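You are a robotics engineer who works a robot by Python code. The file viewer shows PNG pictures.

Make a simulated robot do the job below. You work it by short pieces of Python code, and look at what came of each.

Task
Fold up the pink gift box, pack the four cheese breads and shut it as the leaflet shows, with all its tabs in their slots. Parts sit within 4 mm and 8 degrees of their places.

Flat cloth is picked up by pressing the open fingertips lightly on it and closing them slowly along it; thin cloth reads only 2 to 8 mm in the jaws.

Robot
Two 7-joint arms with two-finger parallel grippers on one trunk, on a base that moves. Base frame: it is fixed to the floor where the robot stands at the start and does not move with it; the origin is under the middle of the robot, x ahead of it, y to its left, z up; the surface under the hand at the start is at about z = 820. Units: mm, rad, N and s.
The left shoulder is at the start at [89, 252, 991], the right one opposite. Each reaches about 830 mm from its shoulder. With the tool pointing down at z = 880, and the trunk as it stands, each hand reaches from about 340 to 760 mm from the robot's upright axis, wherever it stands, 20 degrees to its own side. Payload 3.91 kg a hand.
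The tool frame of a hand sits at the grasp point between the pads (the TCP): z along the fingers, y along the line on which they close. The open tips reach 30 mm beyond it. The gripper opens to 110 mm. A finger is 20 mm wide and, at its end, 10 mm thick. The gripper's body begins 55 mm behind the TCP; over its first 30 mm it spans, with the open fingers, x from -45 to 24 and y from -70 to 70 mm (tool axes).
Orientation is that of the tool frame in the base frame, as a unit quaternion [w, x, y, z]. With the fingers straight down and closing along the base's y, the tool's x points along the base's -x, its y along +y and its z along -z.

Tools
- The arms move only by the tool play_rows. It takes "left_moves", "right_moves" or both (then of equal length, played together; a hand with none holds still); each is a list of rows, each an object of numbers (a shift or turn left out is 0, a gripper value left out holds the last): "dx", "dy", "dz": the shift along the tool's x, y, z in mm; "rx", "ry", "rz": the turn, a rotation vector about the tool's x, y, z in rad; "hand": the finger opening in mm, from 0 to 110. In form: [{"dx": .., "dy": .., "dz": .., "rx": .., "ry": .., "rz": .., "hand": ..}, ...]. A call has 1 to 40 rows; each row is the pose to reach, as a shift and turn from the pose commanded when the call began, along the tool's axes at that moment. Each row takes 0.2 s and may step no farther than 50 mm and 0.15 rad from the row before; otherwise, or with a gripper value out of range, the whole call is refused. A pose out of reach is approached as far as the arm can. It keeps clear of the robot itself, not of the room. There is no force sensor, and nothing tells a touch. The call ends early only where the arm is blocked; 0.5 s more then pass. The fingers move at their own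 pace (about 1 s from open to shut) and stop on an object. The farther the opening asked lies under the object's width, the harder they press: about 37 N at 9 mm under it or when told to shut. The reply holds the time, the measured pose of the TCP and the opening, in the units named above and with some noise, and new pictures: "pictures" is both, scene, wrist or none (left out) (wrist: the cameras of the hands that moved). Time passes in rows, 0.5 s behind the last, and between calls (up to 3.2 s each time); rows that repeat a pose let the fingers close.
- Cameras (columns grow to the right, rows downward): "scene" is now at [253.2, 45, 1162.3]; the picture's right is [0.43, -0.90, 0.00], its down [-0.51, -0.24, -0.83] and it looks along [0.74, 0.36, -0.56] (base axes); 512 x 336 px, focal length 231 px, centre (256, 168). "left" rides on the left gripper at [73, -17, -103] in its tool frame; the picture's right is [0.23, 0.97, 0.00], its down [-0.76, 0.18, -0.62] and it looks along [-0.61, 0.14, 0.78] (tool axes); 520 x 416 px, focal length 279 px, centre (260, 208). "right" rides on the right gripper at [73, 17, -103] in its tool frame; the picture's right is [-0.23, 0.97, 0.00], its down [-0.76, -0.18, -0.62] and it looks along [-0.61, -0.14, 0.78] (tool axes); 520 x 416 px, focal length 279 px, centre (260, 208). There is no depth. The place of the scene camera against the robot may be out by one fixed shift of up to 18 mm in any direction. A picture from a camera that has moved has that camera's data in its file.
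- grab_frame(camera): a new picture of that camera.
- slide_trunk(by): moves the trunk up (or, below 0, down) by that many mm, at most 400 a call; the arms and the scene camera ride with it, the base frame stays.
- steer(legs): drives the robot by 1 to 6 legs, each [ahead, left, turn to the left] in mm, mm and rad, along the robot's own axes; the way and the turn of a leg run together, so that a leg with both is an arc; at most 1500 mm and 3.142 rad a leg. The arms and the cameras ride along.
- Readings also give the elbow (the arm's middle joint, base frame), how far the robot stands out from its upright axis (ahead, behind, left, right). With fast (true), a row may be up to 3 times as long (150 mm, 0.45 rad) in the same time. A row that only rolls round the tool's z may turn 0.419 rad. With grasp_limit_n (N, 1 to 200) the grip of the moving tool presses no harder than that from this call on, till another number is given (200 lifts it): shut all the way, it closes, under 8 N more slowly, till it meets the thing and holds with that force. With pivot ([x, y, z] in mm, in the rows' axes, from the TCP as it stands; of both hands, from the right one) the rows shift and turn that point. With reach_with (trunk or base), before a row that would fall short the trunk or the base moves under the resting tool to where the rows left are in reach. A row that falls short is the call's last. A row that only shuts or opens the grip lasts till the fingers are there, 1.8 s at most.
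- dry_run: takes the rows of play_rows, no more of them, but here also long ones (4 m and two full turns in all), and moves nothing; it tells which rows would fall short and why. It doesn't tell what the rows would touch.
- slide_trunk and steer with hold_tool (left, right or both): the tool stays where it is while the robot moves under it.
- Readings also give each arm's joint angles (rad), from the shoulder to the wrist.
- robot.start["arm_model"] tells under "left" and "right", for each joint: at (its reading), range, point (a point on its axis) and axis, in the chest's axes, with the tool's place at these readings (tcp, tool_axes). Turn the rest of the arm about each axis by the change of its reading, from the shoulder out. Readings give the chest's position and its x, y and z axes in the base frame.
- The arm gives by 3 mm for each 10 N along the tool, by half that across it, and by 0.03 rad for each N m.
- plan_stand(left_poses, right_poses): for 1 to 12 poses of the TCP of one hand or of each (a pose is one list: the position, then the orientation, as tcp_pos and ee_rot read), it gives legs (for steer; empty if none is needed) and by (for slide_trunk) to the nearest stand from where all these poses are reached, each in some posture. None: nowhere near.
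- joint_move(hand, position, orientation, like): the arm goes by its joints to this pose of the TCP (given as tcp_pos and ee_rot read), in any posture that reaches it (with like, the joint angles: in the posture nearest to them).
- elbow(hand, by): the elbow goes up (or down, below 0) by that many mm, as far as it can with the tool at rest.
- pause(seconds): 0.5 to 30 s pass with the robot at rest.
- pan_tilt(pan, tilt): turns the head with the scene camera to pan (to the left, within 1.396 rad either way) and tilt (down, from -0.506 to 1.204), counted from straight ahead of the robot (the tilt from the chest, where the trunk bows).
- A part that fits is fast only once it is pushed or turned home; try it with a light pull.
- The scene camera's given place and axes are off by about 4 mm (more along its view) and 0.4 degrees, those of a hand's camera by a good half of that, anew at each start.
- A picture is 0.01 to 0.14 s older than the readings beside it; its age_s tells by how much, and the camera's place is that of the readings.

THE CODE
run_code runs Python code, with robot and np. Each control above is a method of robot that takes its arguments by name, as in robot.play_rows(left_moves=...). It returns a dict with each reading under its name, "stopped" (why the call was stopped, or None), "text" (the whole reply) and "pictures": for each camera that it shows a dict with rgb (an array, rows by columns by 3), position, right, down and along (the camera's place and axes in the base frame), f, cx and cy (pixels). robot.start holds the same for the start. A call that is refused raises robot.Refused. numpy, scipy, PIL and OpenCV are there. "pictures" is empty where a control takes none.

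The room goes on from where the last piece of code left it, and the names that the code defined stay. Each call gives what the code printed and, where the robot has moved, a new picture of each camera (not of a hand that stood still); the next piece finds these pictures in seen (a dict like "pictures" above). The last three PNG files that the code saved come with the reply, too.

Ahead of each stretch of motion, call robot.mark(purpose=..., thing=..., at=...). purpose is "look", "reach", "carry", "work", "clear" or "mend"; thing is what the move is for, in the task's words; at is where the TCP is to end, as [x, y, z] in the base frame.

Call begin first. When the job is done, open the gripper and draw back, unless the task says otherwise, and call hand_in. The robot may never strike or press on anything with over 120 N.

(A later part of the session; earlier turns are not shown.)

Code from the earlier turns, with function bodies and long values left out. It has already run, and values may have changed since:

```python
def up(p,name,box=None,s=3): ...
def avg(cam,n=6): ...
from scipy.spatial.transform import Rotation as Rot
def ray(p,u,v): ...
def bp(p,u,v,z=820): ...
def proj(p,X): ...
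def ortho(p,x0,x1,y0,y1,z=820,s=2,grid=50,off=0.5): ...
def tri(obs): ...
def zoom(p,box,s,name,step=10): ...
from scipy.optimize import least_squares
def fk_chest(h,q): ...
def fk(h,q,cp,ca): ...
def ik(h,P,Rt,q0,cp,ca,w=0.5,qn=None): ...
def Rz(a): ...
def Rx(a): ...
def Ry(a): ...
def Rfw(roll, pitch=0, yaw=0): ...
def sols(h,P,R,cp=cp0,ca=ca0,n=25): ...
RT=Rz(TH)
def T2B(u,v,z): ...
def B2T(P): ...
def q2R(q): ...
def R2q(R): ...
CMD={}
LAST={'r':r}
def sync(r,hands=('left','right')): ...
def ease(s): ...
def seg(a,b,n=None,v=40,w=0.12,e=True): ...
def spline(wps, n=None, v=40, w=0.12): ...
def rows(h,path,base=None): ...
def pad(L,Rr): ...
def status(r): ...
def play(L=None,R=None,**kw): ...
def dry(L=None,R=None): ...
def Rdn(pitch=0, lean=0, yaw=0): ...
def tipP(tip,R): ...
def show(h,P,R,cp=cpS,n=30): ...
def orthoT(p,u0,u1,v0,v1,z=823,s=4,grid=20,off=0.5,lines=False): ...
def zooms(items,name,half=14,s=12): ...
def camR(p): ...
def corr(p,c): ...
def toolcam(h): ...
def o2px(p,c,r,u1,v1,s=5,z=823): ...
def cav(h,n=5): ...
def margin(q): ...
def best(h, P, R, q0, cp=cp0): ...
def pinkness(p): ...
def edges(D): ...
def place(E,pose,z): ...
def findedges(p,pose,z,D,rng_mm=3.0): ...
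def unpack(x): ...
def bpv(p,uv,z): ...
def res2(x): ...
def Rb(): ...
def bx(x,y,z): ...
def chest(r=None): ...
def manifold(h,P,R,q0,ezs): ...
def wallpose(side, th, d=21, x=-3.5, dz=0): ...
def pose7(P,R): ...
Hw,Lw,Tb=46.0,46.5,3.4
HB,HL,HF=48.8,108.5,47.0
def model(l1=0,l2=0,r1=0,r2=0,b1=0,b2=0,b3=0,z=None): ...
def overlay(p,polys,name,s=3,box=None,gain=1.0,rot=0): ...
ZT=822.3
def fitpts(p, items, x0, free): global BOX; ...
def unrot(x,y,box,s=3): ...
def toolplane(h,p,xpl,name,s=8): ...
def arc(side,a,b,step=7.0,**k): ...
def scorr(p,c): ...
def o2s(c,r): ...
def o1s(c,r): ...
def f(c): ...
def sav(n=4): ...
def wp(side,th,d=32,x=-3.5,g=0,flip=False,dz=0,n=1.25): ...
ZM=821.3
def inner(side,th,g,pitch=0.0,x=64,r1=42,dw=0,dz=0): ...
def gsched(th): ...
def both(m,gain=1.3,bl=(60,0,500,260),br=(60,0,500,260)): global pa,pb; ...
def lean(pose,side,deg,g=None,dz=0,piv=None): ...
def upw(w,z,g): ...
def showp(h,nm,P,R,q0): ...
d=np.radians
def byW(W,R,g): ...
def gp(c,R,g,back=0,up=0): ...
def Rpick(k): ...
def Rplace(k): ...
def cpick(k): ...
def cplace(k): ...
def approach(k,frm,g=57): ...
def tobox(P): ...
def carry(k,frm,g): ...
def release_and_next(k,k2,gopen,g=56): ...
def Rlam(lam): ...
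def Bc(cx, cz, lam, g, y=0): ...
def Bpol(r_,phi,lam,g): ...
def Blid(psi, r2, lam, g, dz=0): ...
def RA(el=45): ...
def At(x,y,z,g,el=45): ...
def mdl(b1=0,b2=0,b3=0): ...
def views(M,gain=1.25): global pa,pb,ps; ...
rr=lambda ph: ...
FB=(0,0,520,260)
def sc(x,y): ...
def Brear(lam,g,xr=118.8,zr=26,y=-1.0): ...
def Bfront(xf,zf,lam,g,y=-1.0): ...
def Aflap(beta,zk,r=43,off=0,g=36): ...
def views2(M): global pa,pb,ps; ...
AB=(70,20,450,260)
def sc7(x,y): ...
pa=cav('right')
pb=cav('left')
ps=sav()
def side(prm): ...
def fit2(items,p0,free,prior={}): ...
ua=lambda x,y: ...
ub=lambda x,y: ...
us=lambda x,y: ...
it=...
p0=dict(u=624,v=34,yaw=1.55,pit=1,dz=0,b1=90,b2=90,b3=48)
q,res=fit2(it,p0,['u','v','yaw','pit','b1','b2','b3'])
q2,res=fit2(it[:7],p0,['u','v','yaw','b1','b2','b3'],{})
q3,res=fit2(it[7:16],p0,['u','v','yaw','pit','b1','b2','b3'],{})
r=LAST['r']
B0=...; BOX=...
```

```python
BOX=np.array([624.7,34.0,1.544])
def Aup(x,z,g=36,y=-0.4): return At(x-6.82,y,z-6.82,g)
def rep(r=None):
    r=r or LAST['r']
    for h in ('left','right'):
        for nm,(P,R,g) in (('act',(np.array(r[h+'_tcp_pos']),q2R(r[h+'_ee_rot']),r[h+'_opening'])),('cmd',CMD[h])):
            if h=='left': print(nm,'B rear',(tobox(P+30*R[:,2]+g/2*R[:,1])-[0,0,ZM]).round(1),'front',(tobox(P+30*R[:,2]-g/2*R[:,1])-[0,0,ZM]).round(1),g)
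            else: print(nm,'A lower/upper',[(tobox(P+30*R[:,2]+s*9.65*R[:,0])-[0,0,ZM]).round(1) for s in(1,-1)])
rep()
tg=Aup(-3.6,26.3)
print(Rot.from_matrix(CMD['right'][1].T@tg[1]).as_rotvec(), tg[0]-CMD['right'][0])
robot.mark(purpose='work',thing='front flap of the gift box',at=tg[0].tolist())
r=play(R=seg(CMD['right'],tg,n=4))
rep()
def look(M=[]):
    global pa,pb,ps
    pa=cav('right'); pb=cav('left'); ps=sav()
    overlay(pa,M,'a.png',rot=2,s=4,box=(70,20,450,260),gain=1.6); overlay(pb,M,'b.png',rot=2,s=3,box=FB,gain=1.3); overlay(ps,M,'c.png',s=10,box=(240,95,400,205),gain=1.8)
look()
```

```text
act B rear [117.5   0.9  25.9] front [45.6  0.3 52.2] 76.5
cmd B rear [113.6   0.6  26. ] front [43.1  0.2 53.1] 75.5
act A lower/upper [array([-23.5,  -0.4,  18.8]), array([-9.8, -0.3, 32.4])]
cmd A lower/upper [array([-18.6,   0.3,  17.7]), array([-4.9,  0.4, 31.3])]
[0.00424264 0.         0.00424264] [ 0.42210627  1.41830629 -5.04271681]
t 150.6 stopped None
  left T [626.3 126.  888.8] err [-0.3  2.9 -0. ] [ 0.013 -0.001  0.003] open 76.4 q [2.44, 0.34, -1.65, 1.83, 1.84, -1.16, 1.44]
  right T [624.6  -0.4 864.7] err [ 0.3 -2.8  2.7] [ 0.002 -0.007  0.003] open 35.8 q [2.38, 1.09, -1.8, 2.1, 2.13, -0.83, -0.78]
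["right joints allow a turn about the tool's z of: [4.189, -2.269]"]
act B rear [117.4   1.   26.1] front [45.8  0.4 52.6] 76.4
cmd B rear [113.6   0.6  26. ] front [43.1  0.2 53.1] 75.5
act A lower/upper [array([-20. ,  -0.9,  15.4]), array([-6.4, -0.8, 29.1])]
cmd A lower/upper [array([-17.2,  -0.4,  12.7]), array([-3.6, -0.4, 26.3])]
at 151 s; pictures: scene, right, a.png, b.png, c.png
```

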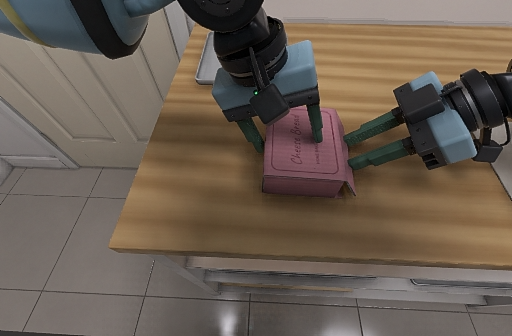

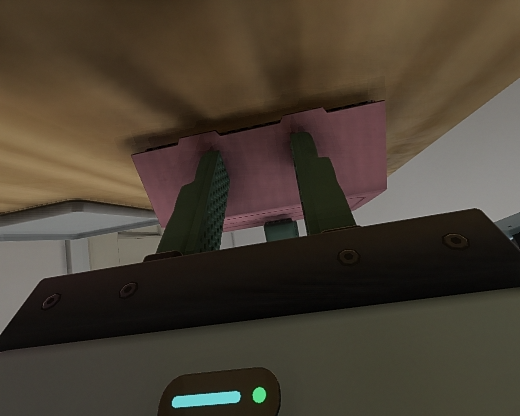

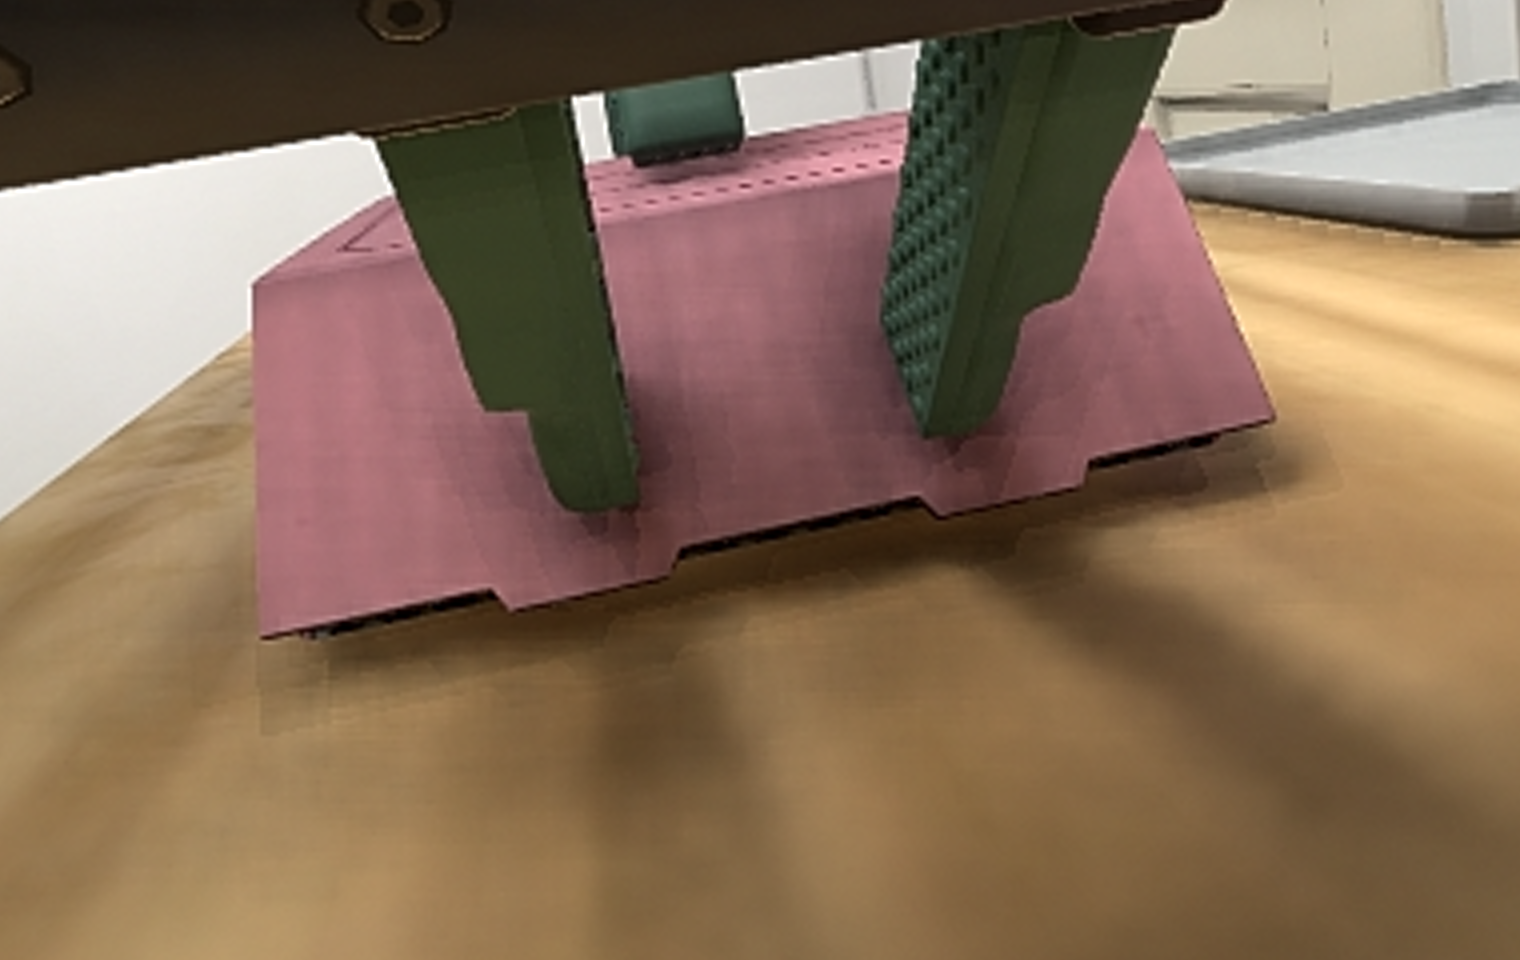

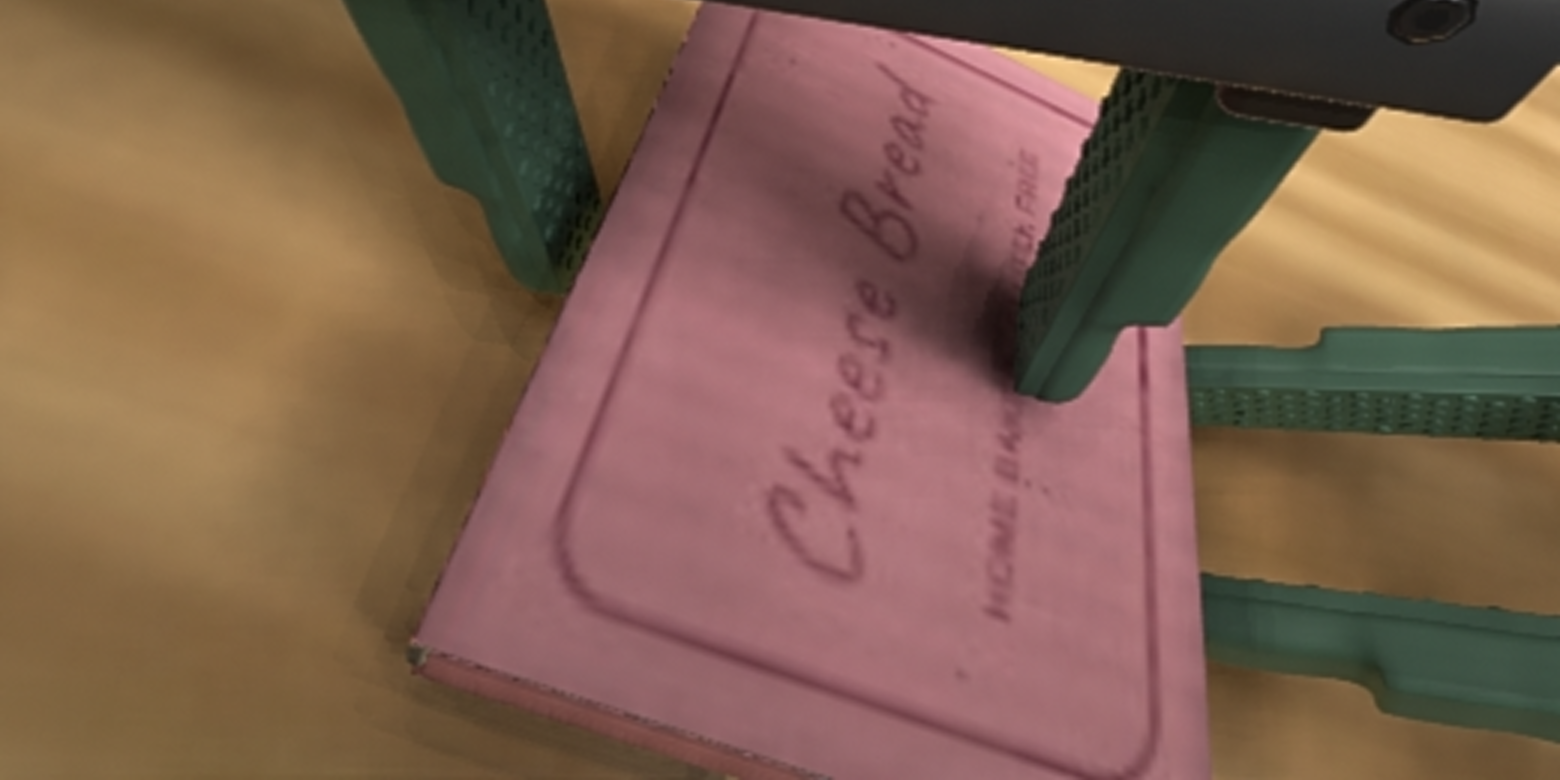

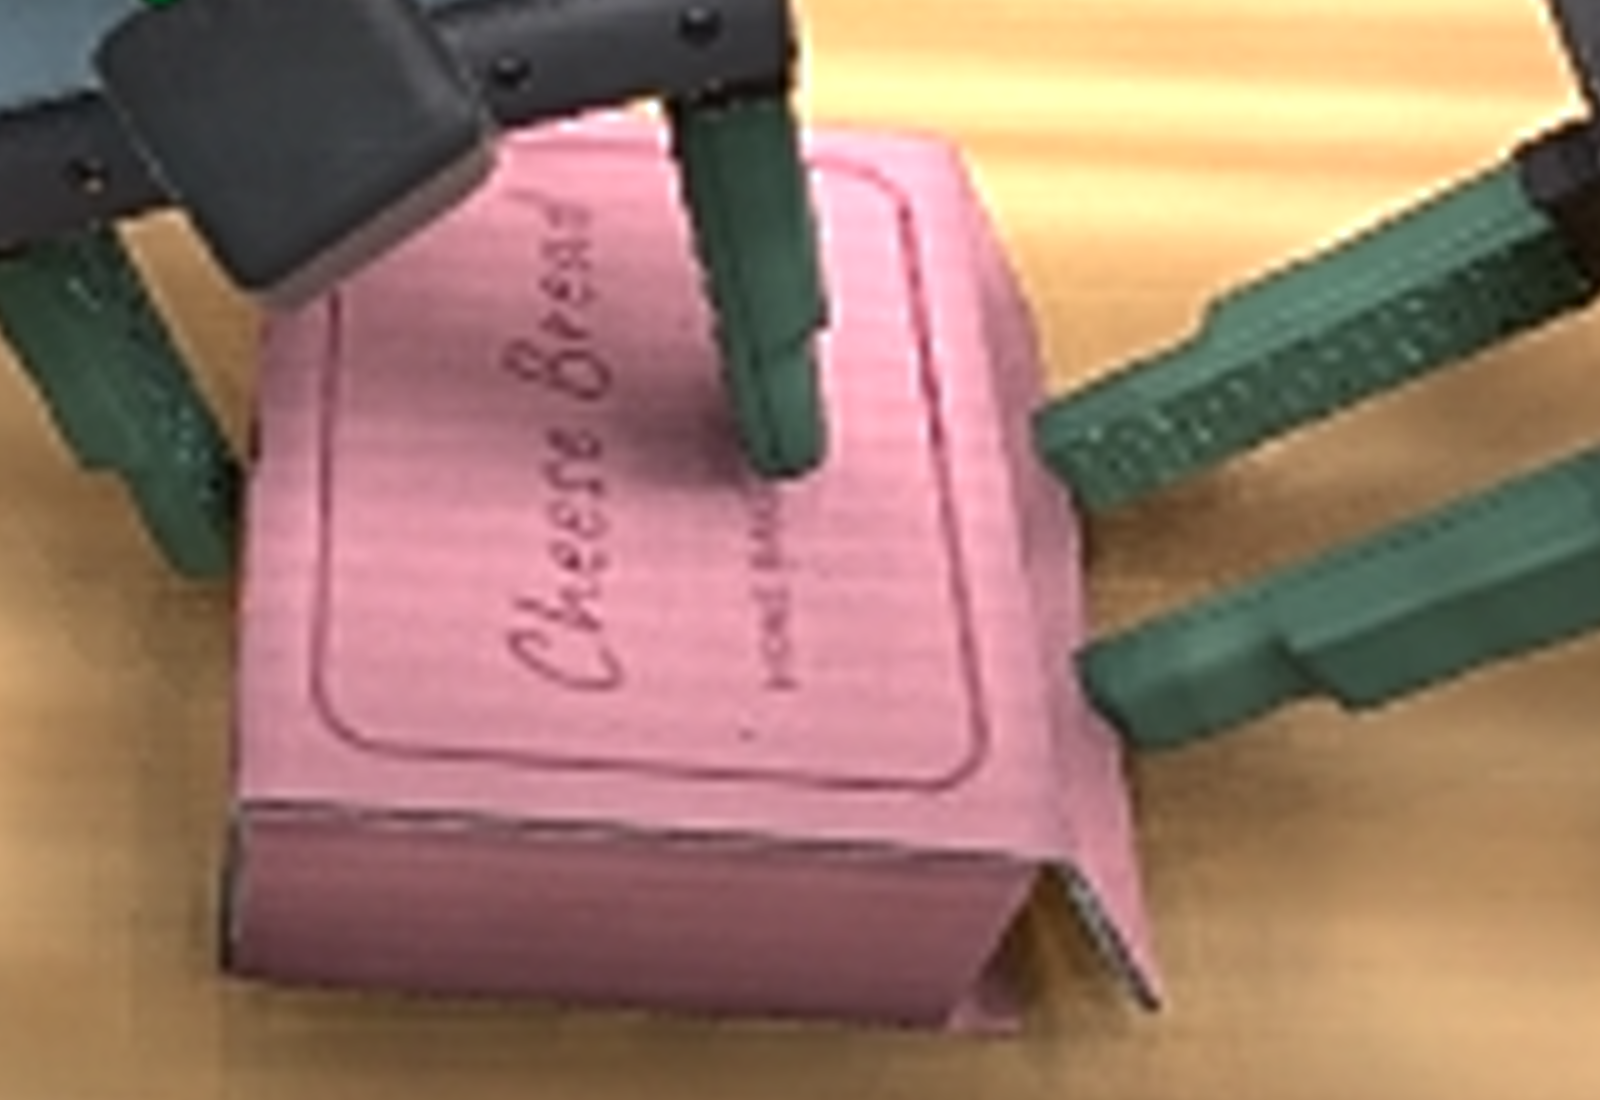

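```python
it=[('F+',ua(303,634),pa,.7),('F-',ua(1214,438),pa,.7),('E+',ua(262,638),pa,1),('E-',ua(1274,420),pa,1),('K+',ua(255,288),pa,.7),('K-',ua(1151,131),pa,.7),('R+',ua(386,202),pa,.7),('T+',ua(514,609),pa,1),('T-',ua(1084,488),pa,1),
('B+',us(230,968),ps,1),('R+',us(240,810),ps,1),('K+',us(1068,858),ps,1),('E+',us(1155,1005),ps,1),('F+',us(1016,1028),ps,1),('K-',us(955,142),ps,1),('E-',us(1035,315),ps,1),('Wt+',us(1040,868),ps,1),('Wb+',us(948,1025),ps,1)]
p0=dict(u=624,v=34,yaw=1.55,pit=1,dz=0,b1=90,b2=90,b3=58)
def show(q): 
    pts,_=side(q); print({k:round(v,3) for k,v in q.items()}); print({n:((tobox(pts[n+'+'])+tobox(pts[n+'-']))/2-[0,0,ZM]).round(1)[[0,2]].tolist() for n in 'FBRKET'})
q,res=fit2(it,p0,['u','v','yaw','pit','b1','b2','b3']); show(q); print(res.round(1))
q2,res=fit2(it[:9],p0,['u','v','yaw','b1','b2','b3']); show(q2); print(res.round(1))
```

```text
{'u': 625.745, 'v': 33.951, 'yaw': 1.542, 'pit': 0.273, 'dz': 0, 'b1': 90.488, 'b2': 90.346, 'b3': 57.875}
{'F': [-0.0, 0.0], 'B': [117.0, 0.6], 'R': [116.3, 49.4], 'K': [7.8, 47.3], 'E': [-16.4, 7.0], 'T': [-17.9, 4.4]}
[-1.4  1.   0.1  0.6 -1.4  0.3  0.3 -0.3 -0.3  0.1 -0.5 -0.2 -0.4 -0.2  2.8 -0.6 -1.4  1.1 -0.5  1.  -0.2 -0.5  0.7  0.6 -0.1  1.2  0.8  0.3 -0.3 -0.1 -0.8
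  0.9  1.   0.6  0.3  0.4]
{'u': 625.672, 'v': 32.551, 'yaw': 1.548, 'pit': 1, 'dz': 0, 'b1': 88.31, 'b2': 92.546, 'b3': 57.666}
{'F': [-1.4, 0.0], 'B': [115.6, 2.0], 'R': [116.1, 50.8], 'K': [7.7, 47.3], 'E': [-16.1, 6.8], 'T': [-17.7, 4.2]}
[-0.8 -0.  -0.5  0.3 -1.5 -0.1  0.9 -0.2  0.   0.  -0.3 -0.1  0.4  0.8  2.6 -0.9 -1.2  1.1]
at 151 s; pictures: none, as the robot has not moved
```

```python
tg=Aup(2.6,29.6)
robot.mark(purpose='work',thing='front flap of the gift box',at=tg[0].tolist())
r=play(R=seg(CMD['right'],tg,n=4))
rep(); look()
```

```text
t 151.7 stopped None
  left T [626.2 125.9 890.1] err [-0.4  2.8  1.3] [ 0.018 -0.002  0.   ] open 76.8 q [2.44, 0.34, -1.66, 1.83, 1.83, -1.17, 1.44]
  right T [624.6   4.1 865.2] err [ 0.2 -4.4 -0.1] [-0.004 -0.004  0.006] open 35.8 q [2.4, 1.07, -1.83, 2.1, 2.13, -0.82, -0.76]
["right joints allow a turn about the tool's z of: [3.491, -2.269]"]
act B rear [117.7   1.   27.5] front [45.6  0.6 53.7] 76.8
cmd B rear [113.6   0.6  26. ] front [43.1  0.2 53.1] 75.5
act A lower/upper [array([-15.6,  -0.7,  15.8]), array([-1.9, -0.6, 29.4])]
cmd A lower/upper [array([-11. ,  -0.4,  16. ]), array([ 2.6, -0.4, 29.6])]
at 152 s; pictures: scene, right, a.png, b.png, c.png
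```

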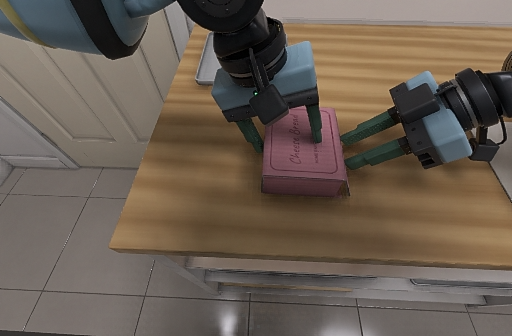

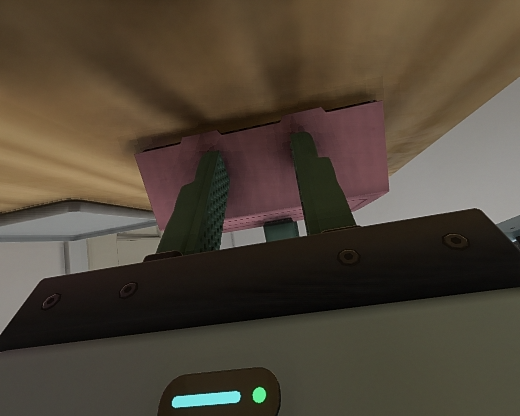

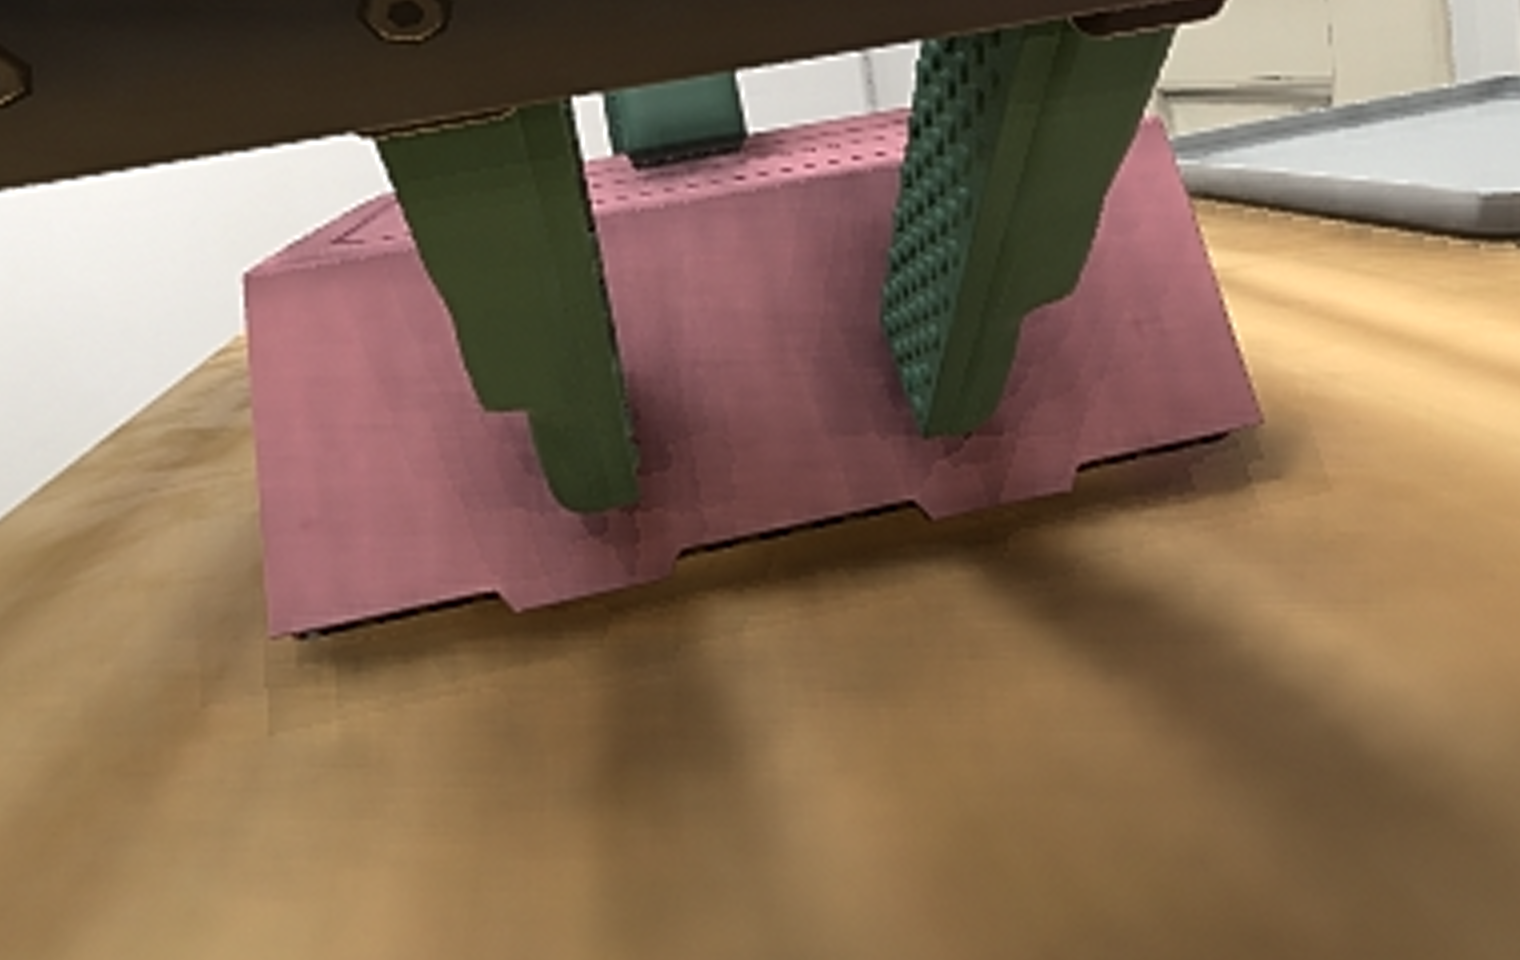

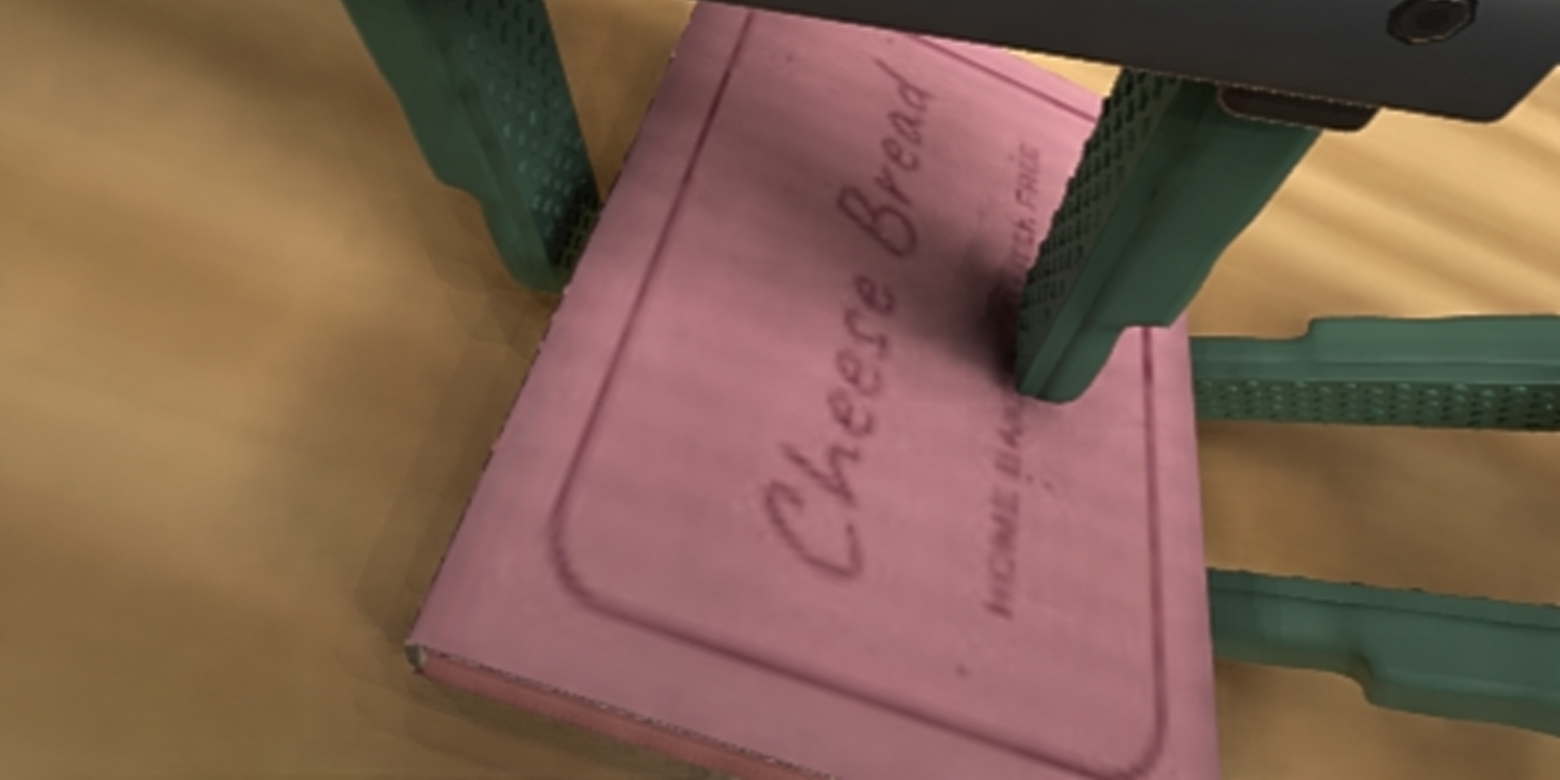

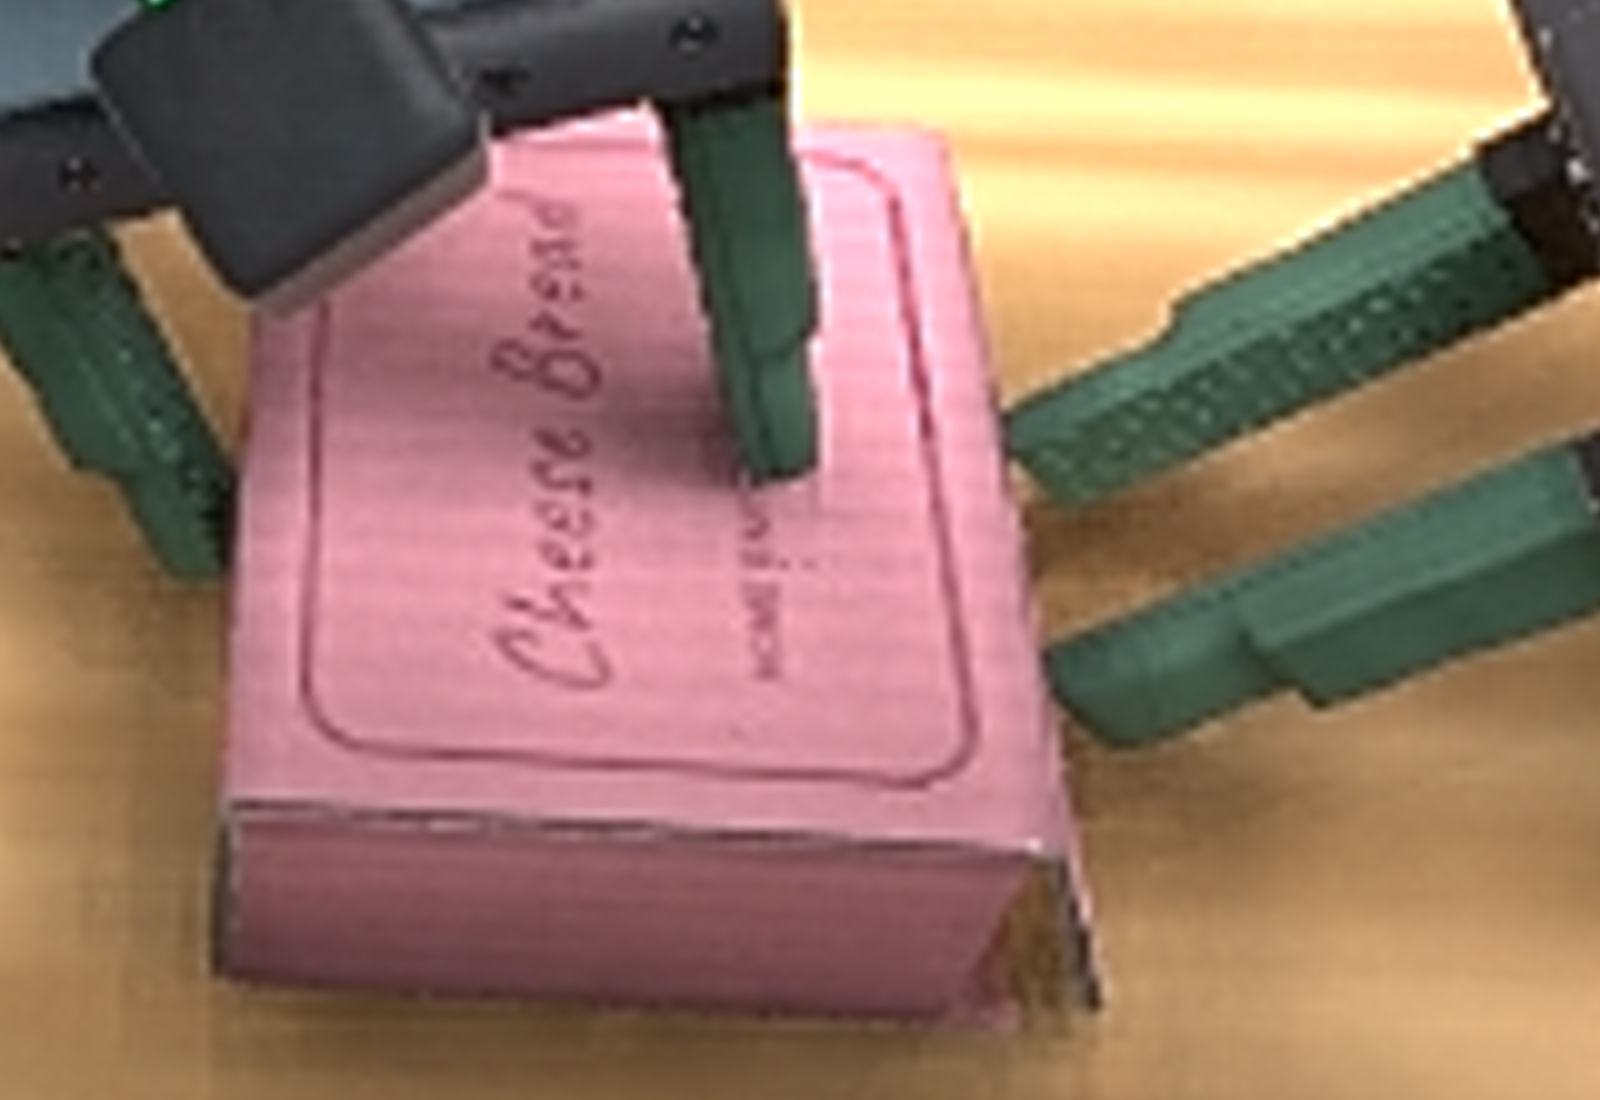

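```python
it=[('F+',ua(293,636),pa,.7),('F-',ua(1226,436),pa,.7),('E+',ua(272,637),pa,1),('E-',ua(1262,423),pa,1),('K+',ua(247,277),pa,.7),('K-',ua(1157,122),pa,.7),('R+',ua(384,200),pa,.7),('T+',ua(520,611),pa,1),('T-',ua(1074,490),pa,1),
('B+',us(222,970),ps,1),('R+',us(228,808),ps,1),('K+',us(1058,855),ps,1),('E+',us(1097,1003),ps,1),('F+',us(1014,1028),ps,1),('K-',us(945,136),ps,1),('Wt+',us(1030,862),ps,1),('Wb+',us(948,1024),ps,1)]
p0=dict(u=624,v=34,yaw=1.55,pit=1,dz=0,b1=90,b2=90,b3=68)
q,res=fit2(it,p0,['u','v','yaw','pit','b1','b2','b3']); show(q); print(res.round(1))
q,res=fit2(it,p0,['u','v','yaw','pit','dz','b1','b2','b3']); show(q); print(res.round(1))
q2,res=fit2(it[:9],p0,['u','v','yaw','dz','b1','b2','b3']); show(q2); print(res.round(1))
print(LAST['r']['text'])
ps2=sav(10)
overlay(ps2,[],'c.png',s=24,box=(318,168,368,204),gain=2.2)
overlay(pa,[],'a.png',rot=2,s=10,box=(270,80,400,140),gain=2.5)
```

```text
{'u': 625.963, 'v': 36.442, 'yaw': 1.55, 'pit': 1.413, 'dz': 0, 'b1': 89.488, 'b2': 89.535, 'b3': 67.139}
{'F': [2.5, 0.0], 'B': [119.4, 2.9], 'R': [118.7, 51.7], 'K': [10.2, 50.9], 'E': [-7.8, 7.4], 'T': [-8.9, 4.6]}
[-2.9 -3.   0.3 -2.4 -1.6 -0.4  0.6 -0.   0.1 -0.6 -0.9  0.2  0.5 -0.1  2.7 -0.4 -1.6  1.2 -1.2  0.8 -0.6 -0.4  0.6 -0.2 -0.4  1.1 -0.9  0.5 -0.8 -0.7  0.7
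  1.5 -1.5  0.6]
{'u': 625.769, 'v': 35.222, 'yaw': 1.546, 'pit': -0.312, 'dz': 3.103, 'b1': 89.909, 'b2': 90.604, 'b3': 67.417}
{'F': [1.3, 3.1], 'B': [118.2, 2.5], 'R': [118.6, 51.3], 'K': [10.1, 50.9], 'E': [-7.8, 7.4], 'T': [-8.9, 4.7]}
[-1.5  0.1 -0.1  0.4 -1.3 -0.2  0.6 -0.2  0.2 -0.6 -1.   0.2  0.2 -0.4  3.1 -0.3 -1.4  1.  -0.5  0.8 -0.7 -0.4  0.5 -0.1 -0.6  1.2  0.4 -0.3 -0.6 -0.7  1.
  0.5 -0.3 -0.1]
{'u': 625.76, 'v': 34.988, 'yaw': 1.547, 'pit': 1, 'dz': 2.771, 'b1': 87.723, 'b2': 92.814, 'b3': 65.707}
{'F': [1.0, 2.8], 'B': [118.0, 4.8], 'R': [119.1, 53.6], 'K': [10.6, 50.7], 'E': [-7.6, 7.3], 'T': [-8.7, 4.6]}
[-1.5 -0.5 -0.3 -0.  -1.4 -0.2  0.9 -0.2  0.  -0.7 -0.6 -0.   0.6  1.4  3.  -0.3 -1.2  1. ]
t: 151.7
left_tcp_pos: [592.8, 237.9, 890.1]
left_ee_rot: [0.015, -0.08, 0.982, -0.173]
left_opening: 76.8
left_joint angles: [2.435, 0.344, -1.655, 1.829, 1.834, -1.166, 1.44]
left_elbow: [470.2, 586.9, 1080.2]
right_tcp_pos: [613.4, 117.9, 865.2]
right_ee_rot: [-0.248, 0.705, -0.598, -0.289]
right_opening: 35.8
right_joint angles: [2.398, 1.072, -1.827, 2.103, 2.126, -0.819, -0.763]
right_elbow: [493.7, -283.5, 1037.2]
right joints allow a turn about the tool's z of: [3.491, -2.269]
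trunk travel left (down, up): [-261.0, 253.0]
robot x, y, heading: [134.7, 185.9, 0.18]
stands out: [514.0, 320.0, 393.0, 601.0]
chest position: [203.9, 198.5, 1015.2]
chest axes: [[0.8003, 0.1468, -0.5813], [-0.1804, 0.9836, 0.0], [0.5718, 0.1048, 0.8137]]
head pan, tilt: [0.052, 0.979]
at 152 s; pictures: c.png, a.png
```

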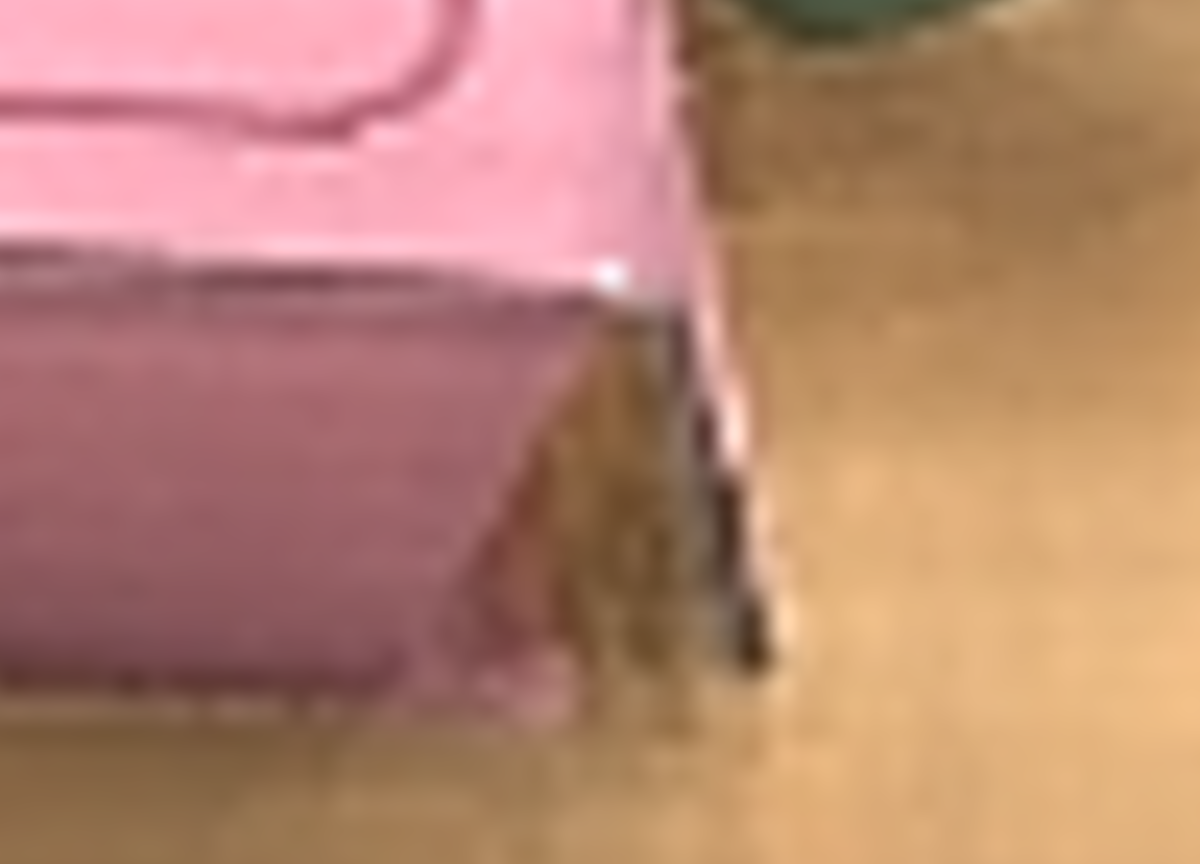

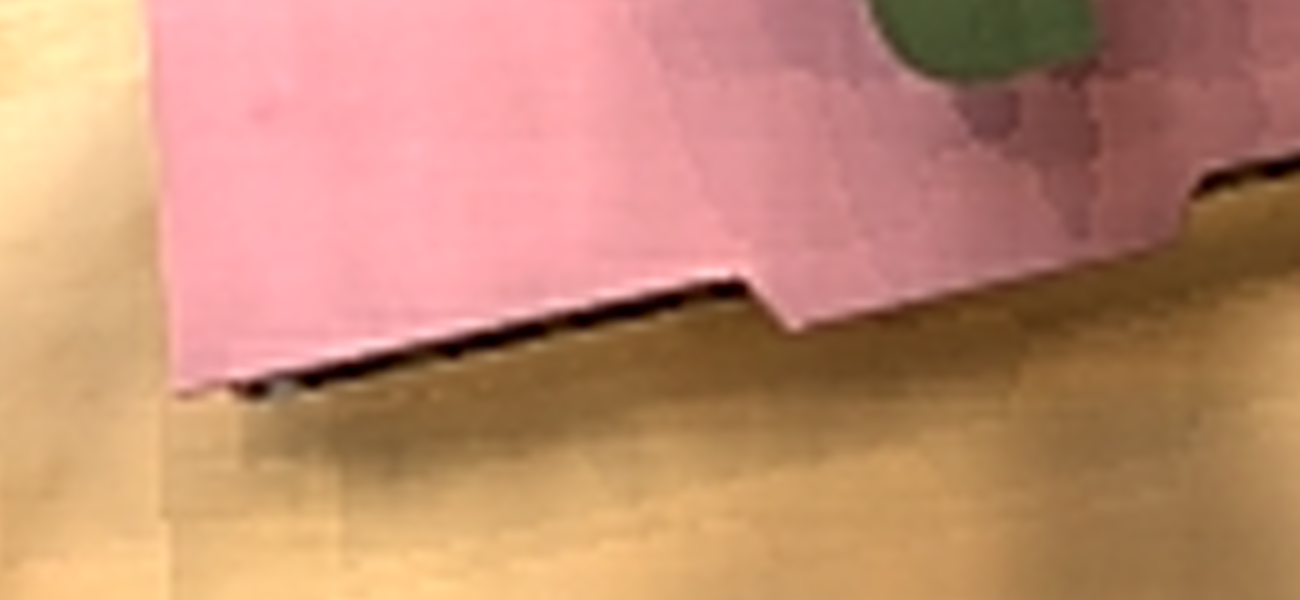

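```python
b1=Brear(15.4,75.5,xr=113.6,zr=25,y=0.6)
b2=Bfront(40.8,45.0,6.2,75.5,y=0.6)
L=seg(CMD['left'],b1,n=3)+[Bfront(40.8,45.0,l,75.5,y=0.6) for l in (14,11.6,9,7,6.2)]
a1=Aup(1.6,27.0)
Rr=seg(CMD['right'],a1,n=3)+[a1]*5
print(dry(L=L,R=Rr))
```

```text
every row is in reach
{'stopped': None, 'text': 'every row is in reach', 'every row is in reach': '', 'pictures': {}}
at 152 s; pictures: scene
```

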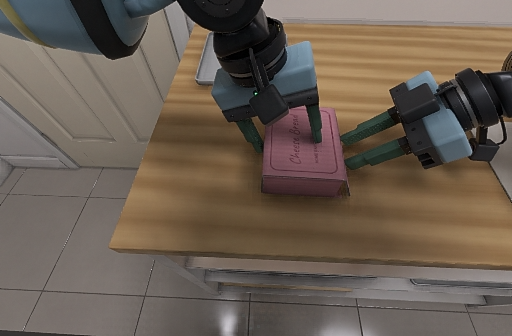

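```python
robot.mark(purpose='work',thing='lid of the gift box',at=L[-1][0].tolist())
r=play(L=L,R=Rr)
rep(); look()
```

```text
t 153.7 stopped None
  left T [626.7 117.4 896. ] err [0.4 1.8 4. ] [-0.009 -0.003  0.002] open 75.2 q [2.51, 0.19, -1.69, 1.7, 1.88, -1.36, 1.45]
  right T [622.9   4.5 863.3] err [-1.4 -3.1  0.6] [-0.001 -0.003  0.003] open 35.7 q [2.39, 1.07, -1.83, 2.1, 2.12, -0.81, -0.76]
["left joints allow a turn about the tool's z of: [4.363, -1.745]", "right joints allow a turn about the tool's z of: [4.189, -2.269]"]
act B rear [117.2   0.2  40.5] front [42.5  0.1 49.3] 75.2
cmd B rear [115.9   0.6  36.8] front [40.8  0.6 45. ] 75.5
act A lower/upper [array([-15.2,   0.9,  13.9]), array([-1.6,  1. , 27.6])]
cmd A lower/upper [array([-12. ,  -0.4,  13.4]), array([ 1.6, -0.4, 27. ])]
at 154 s; pictures: scene, left, a.png, b.png, c.png
```

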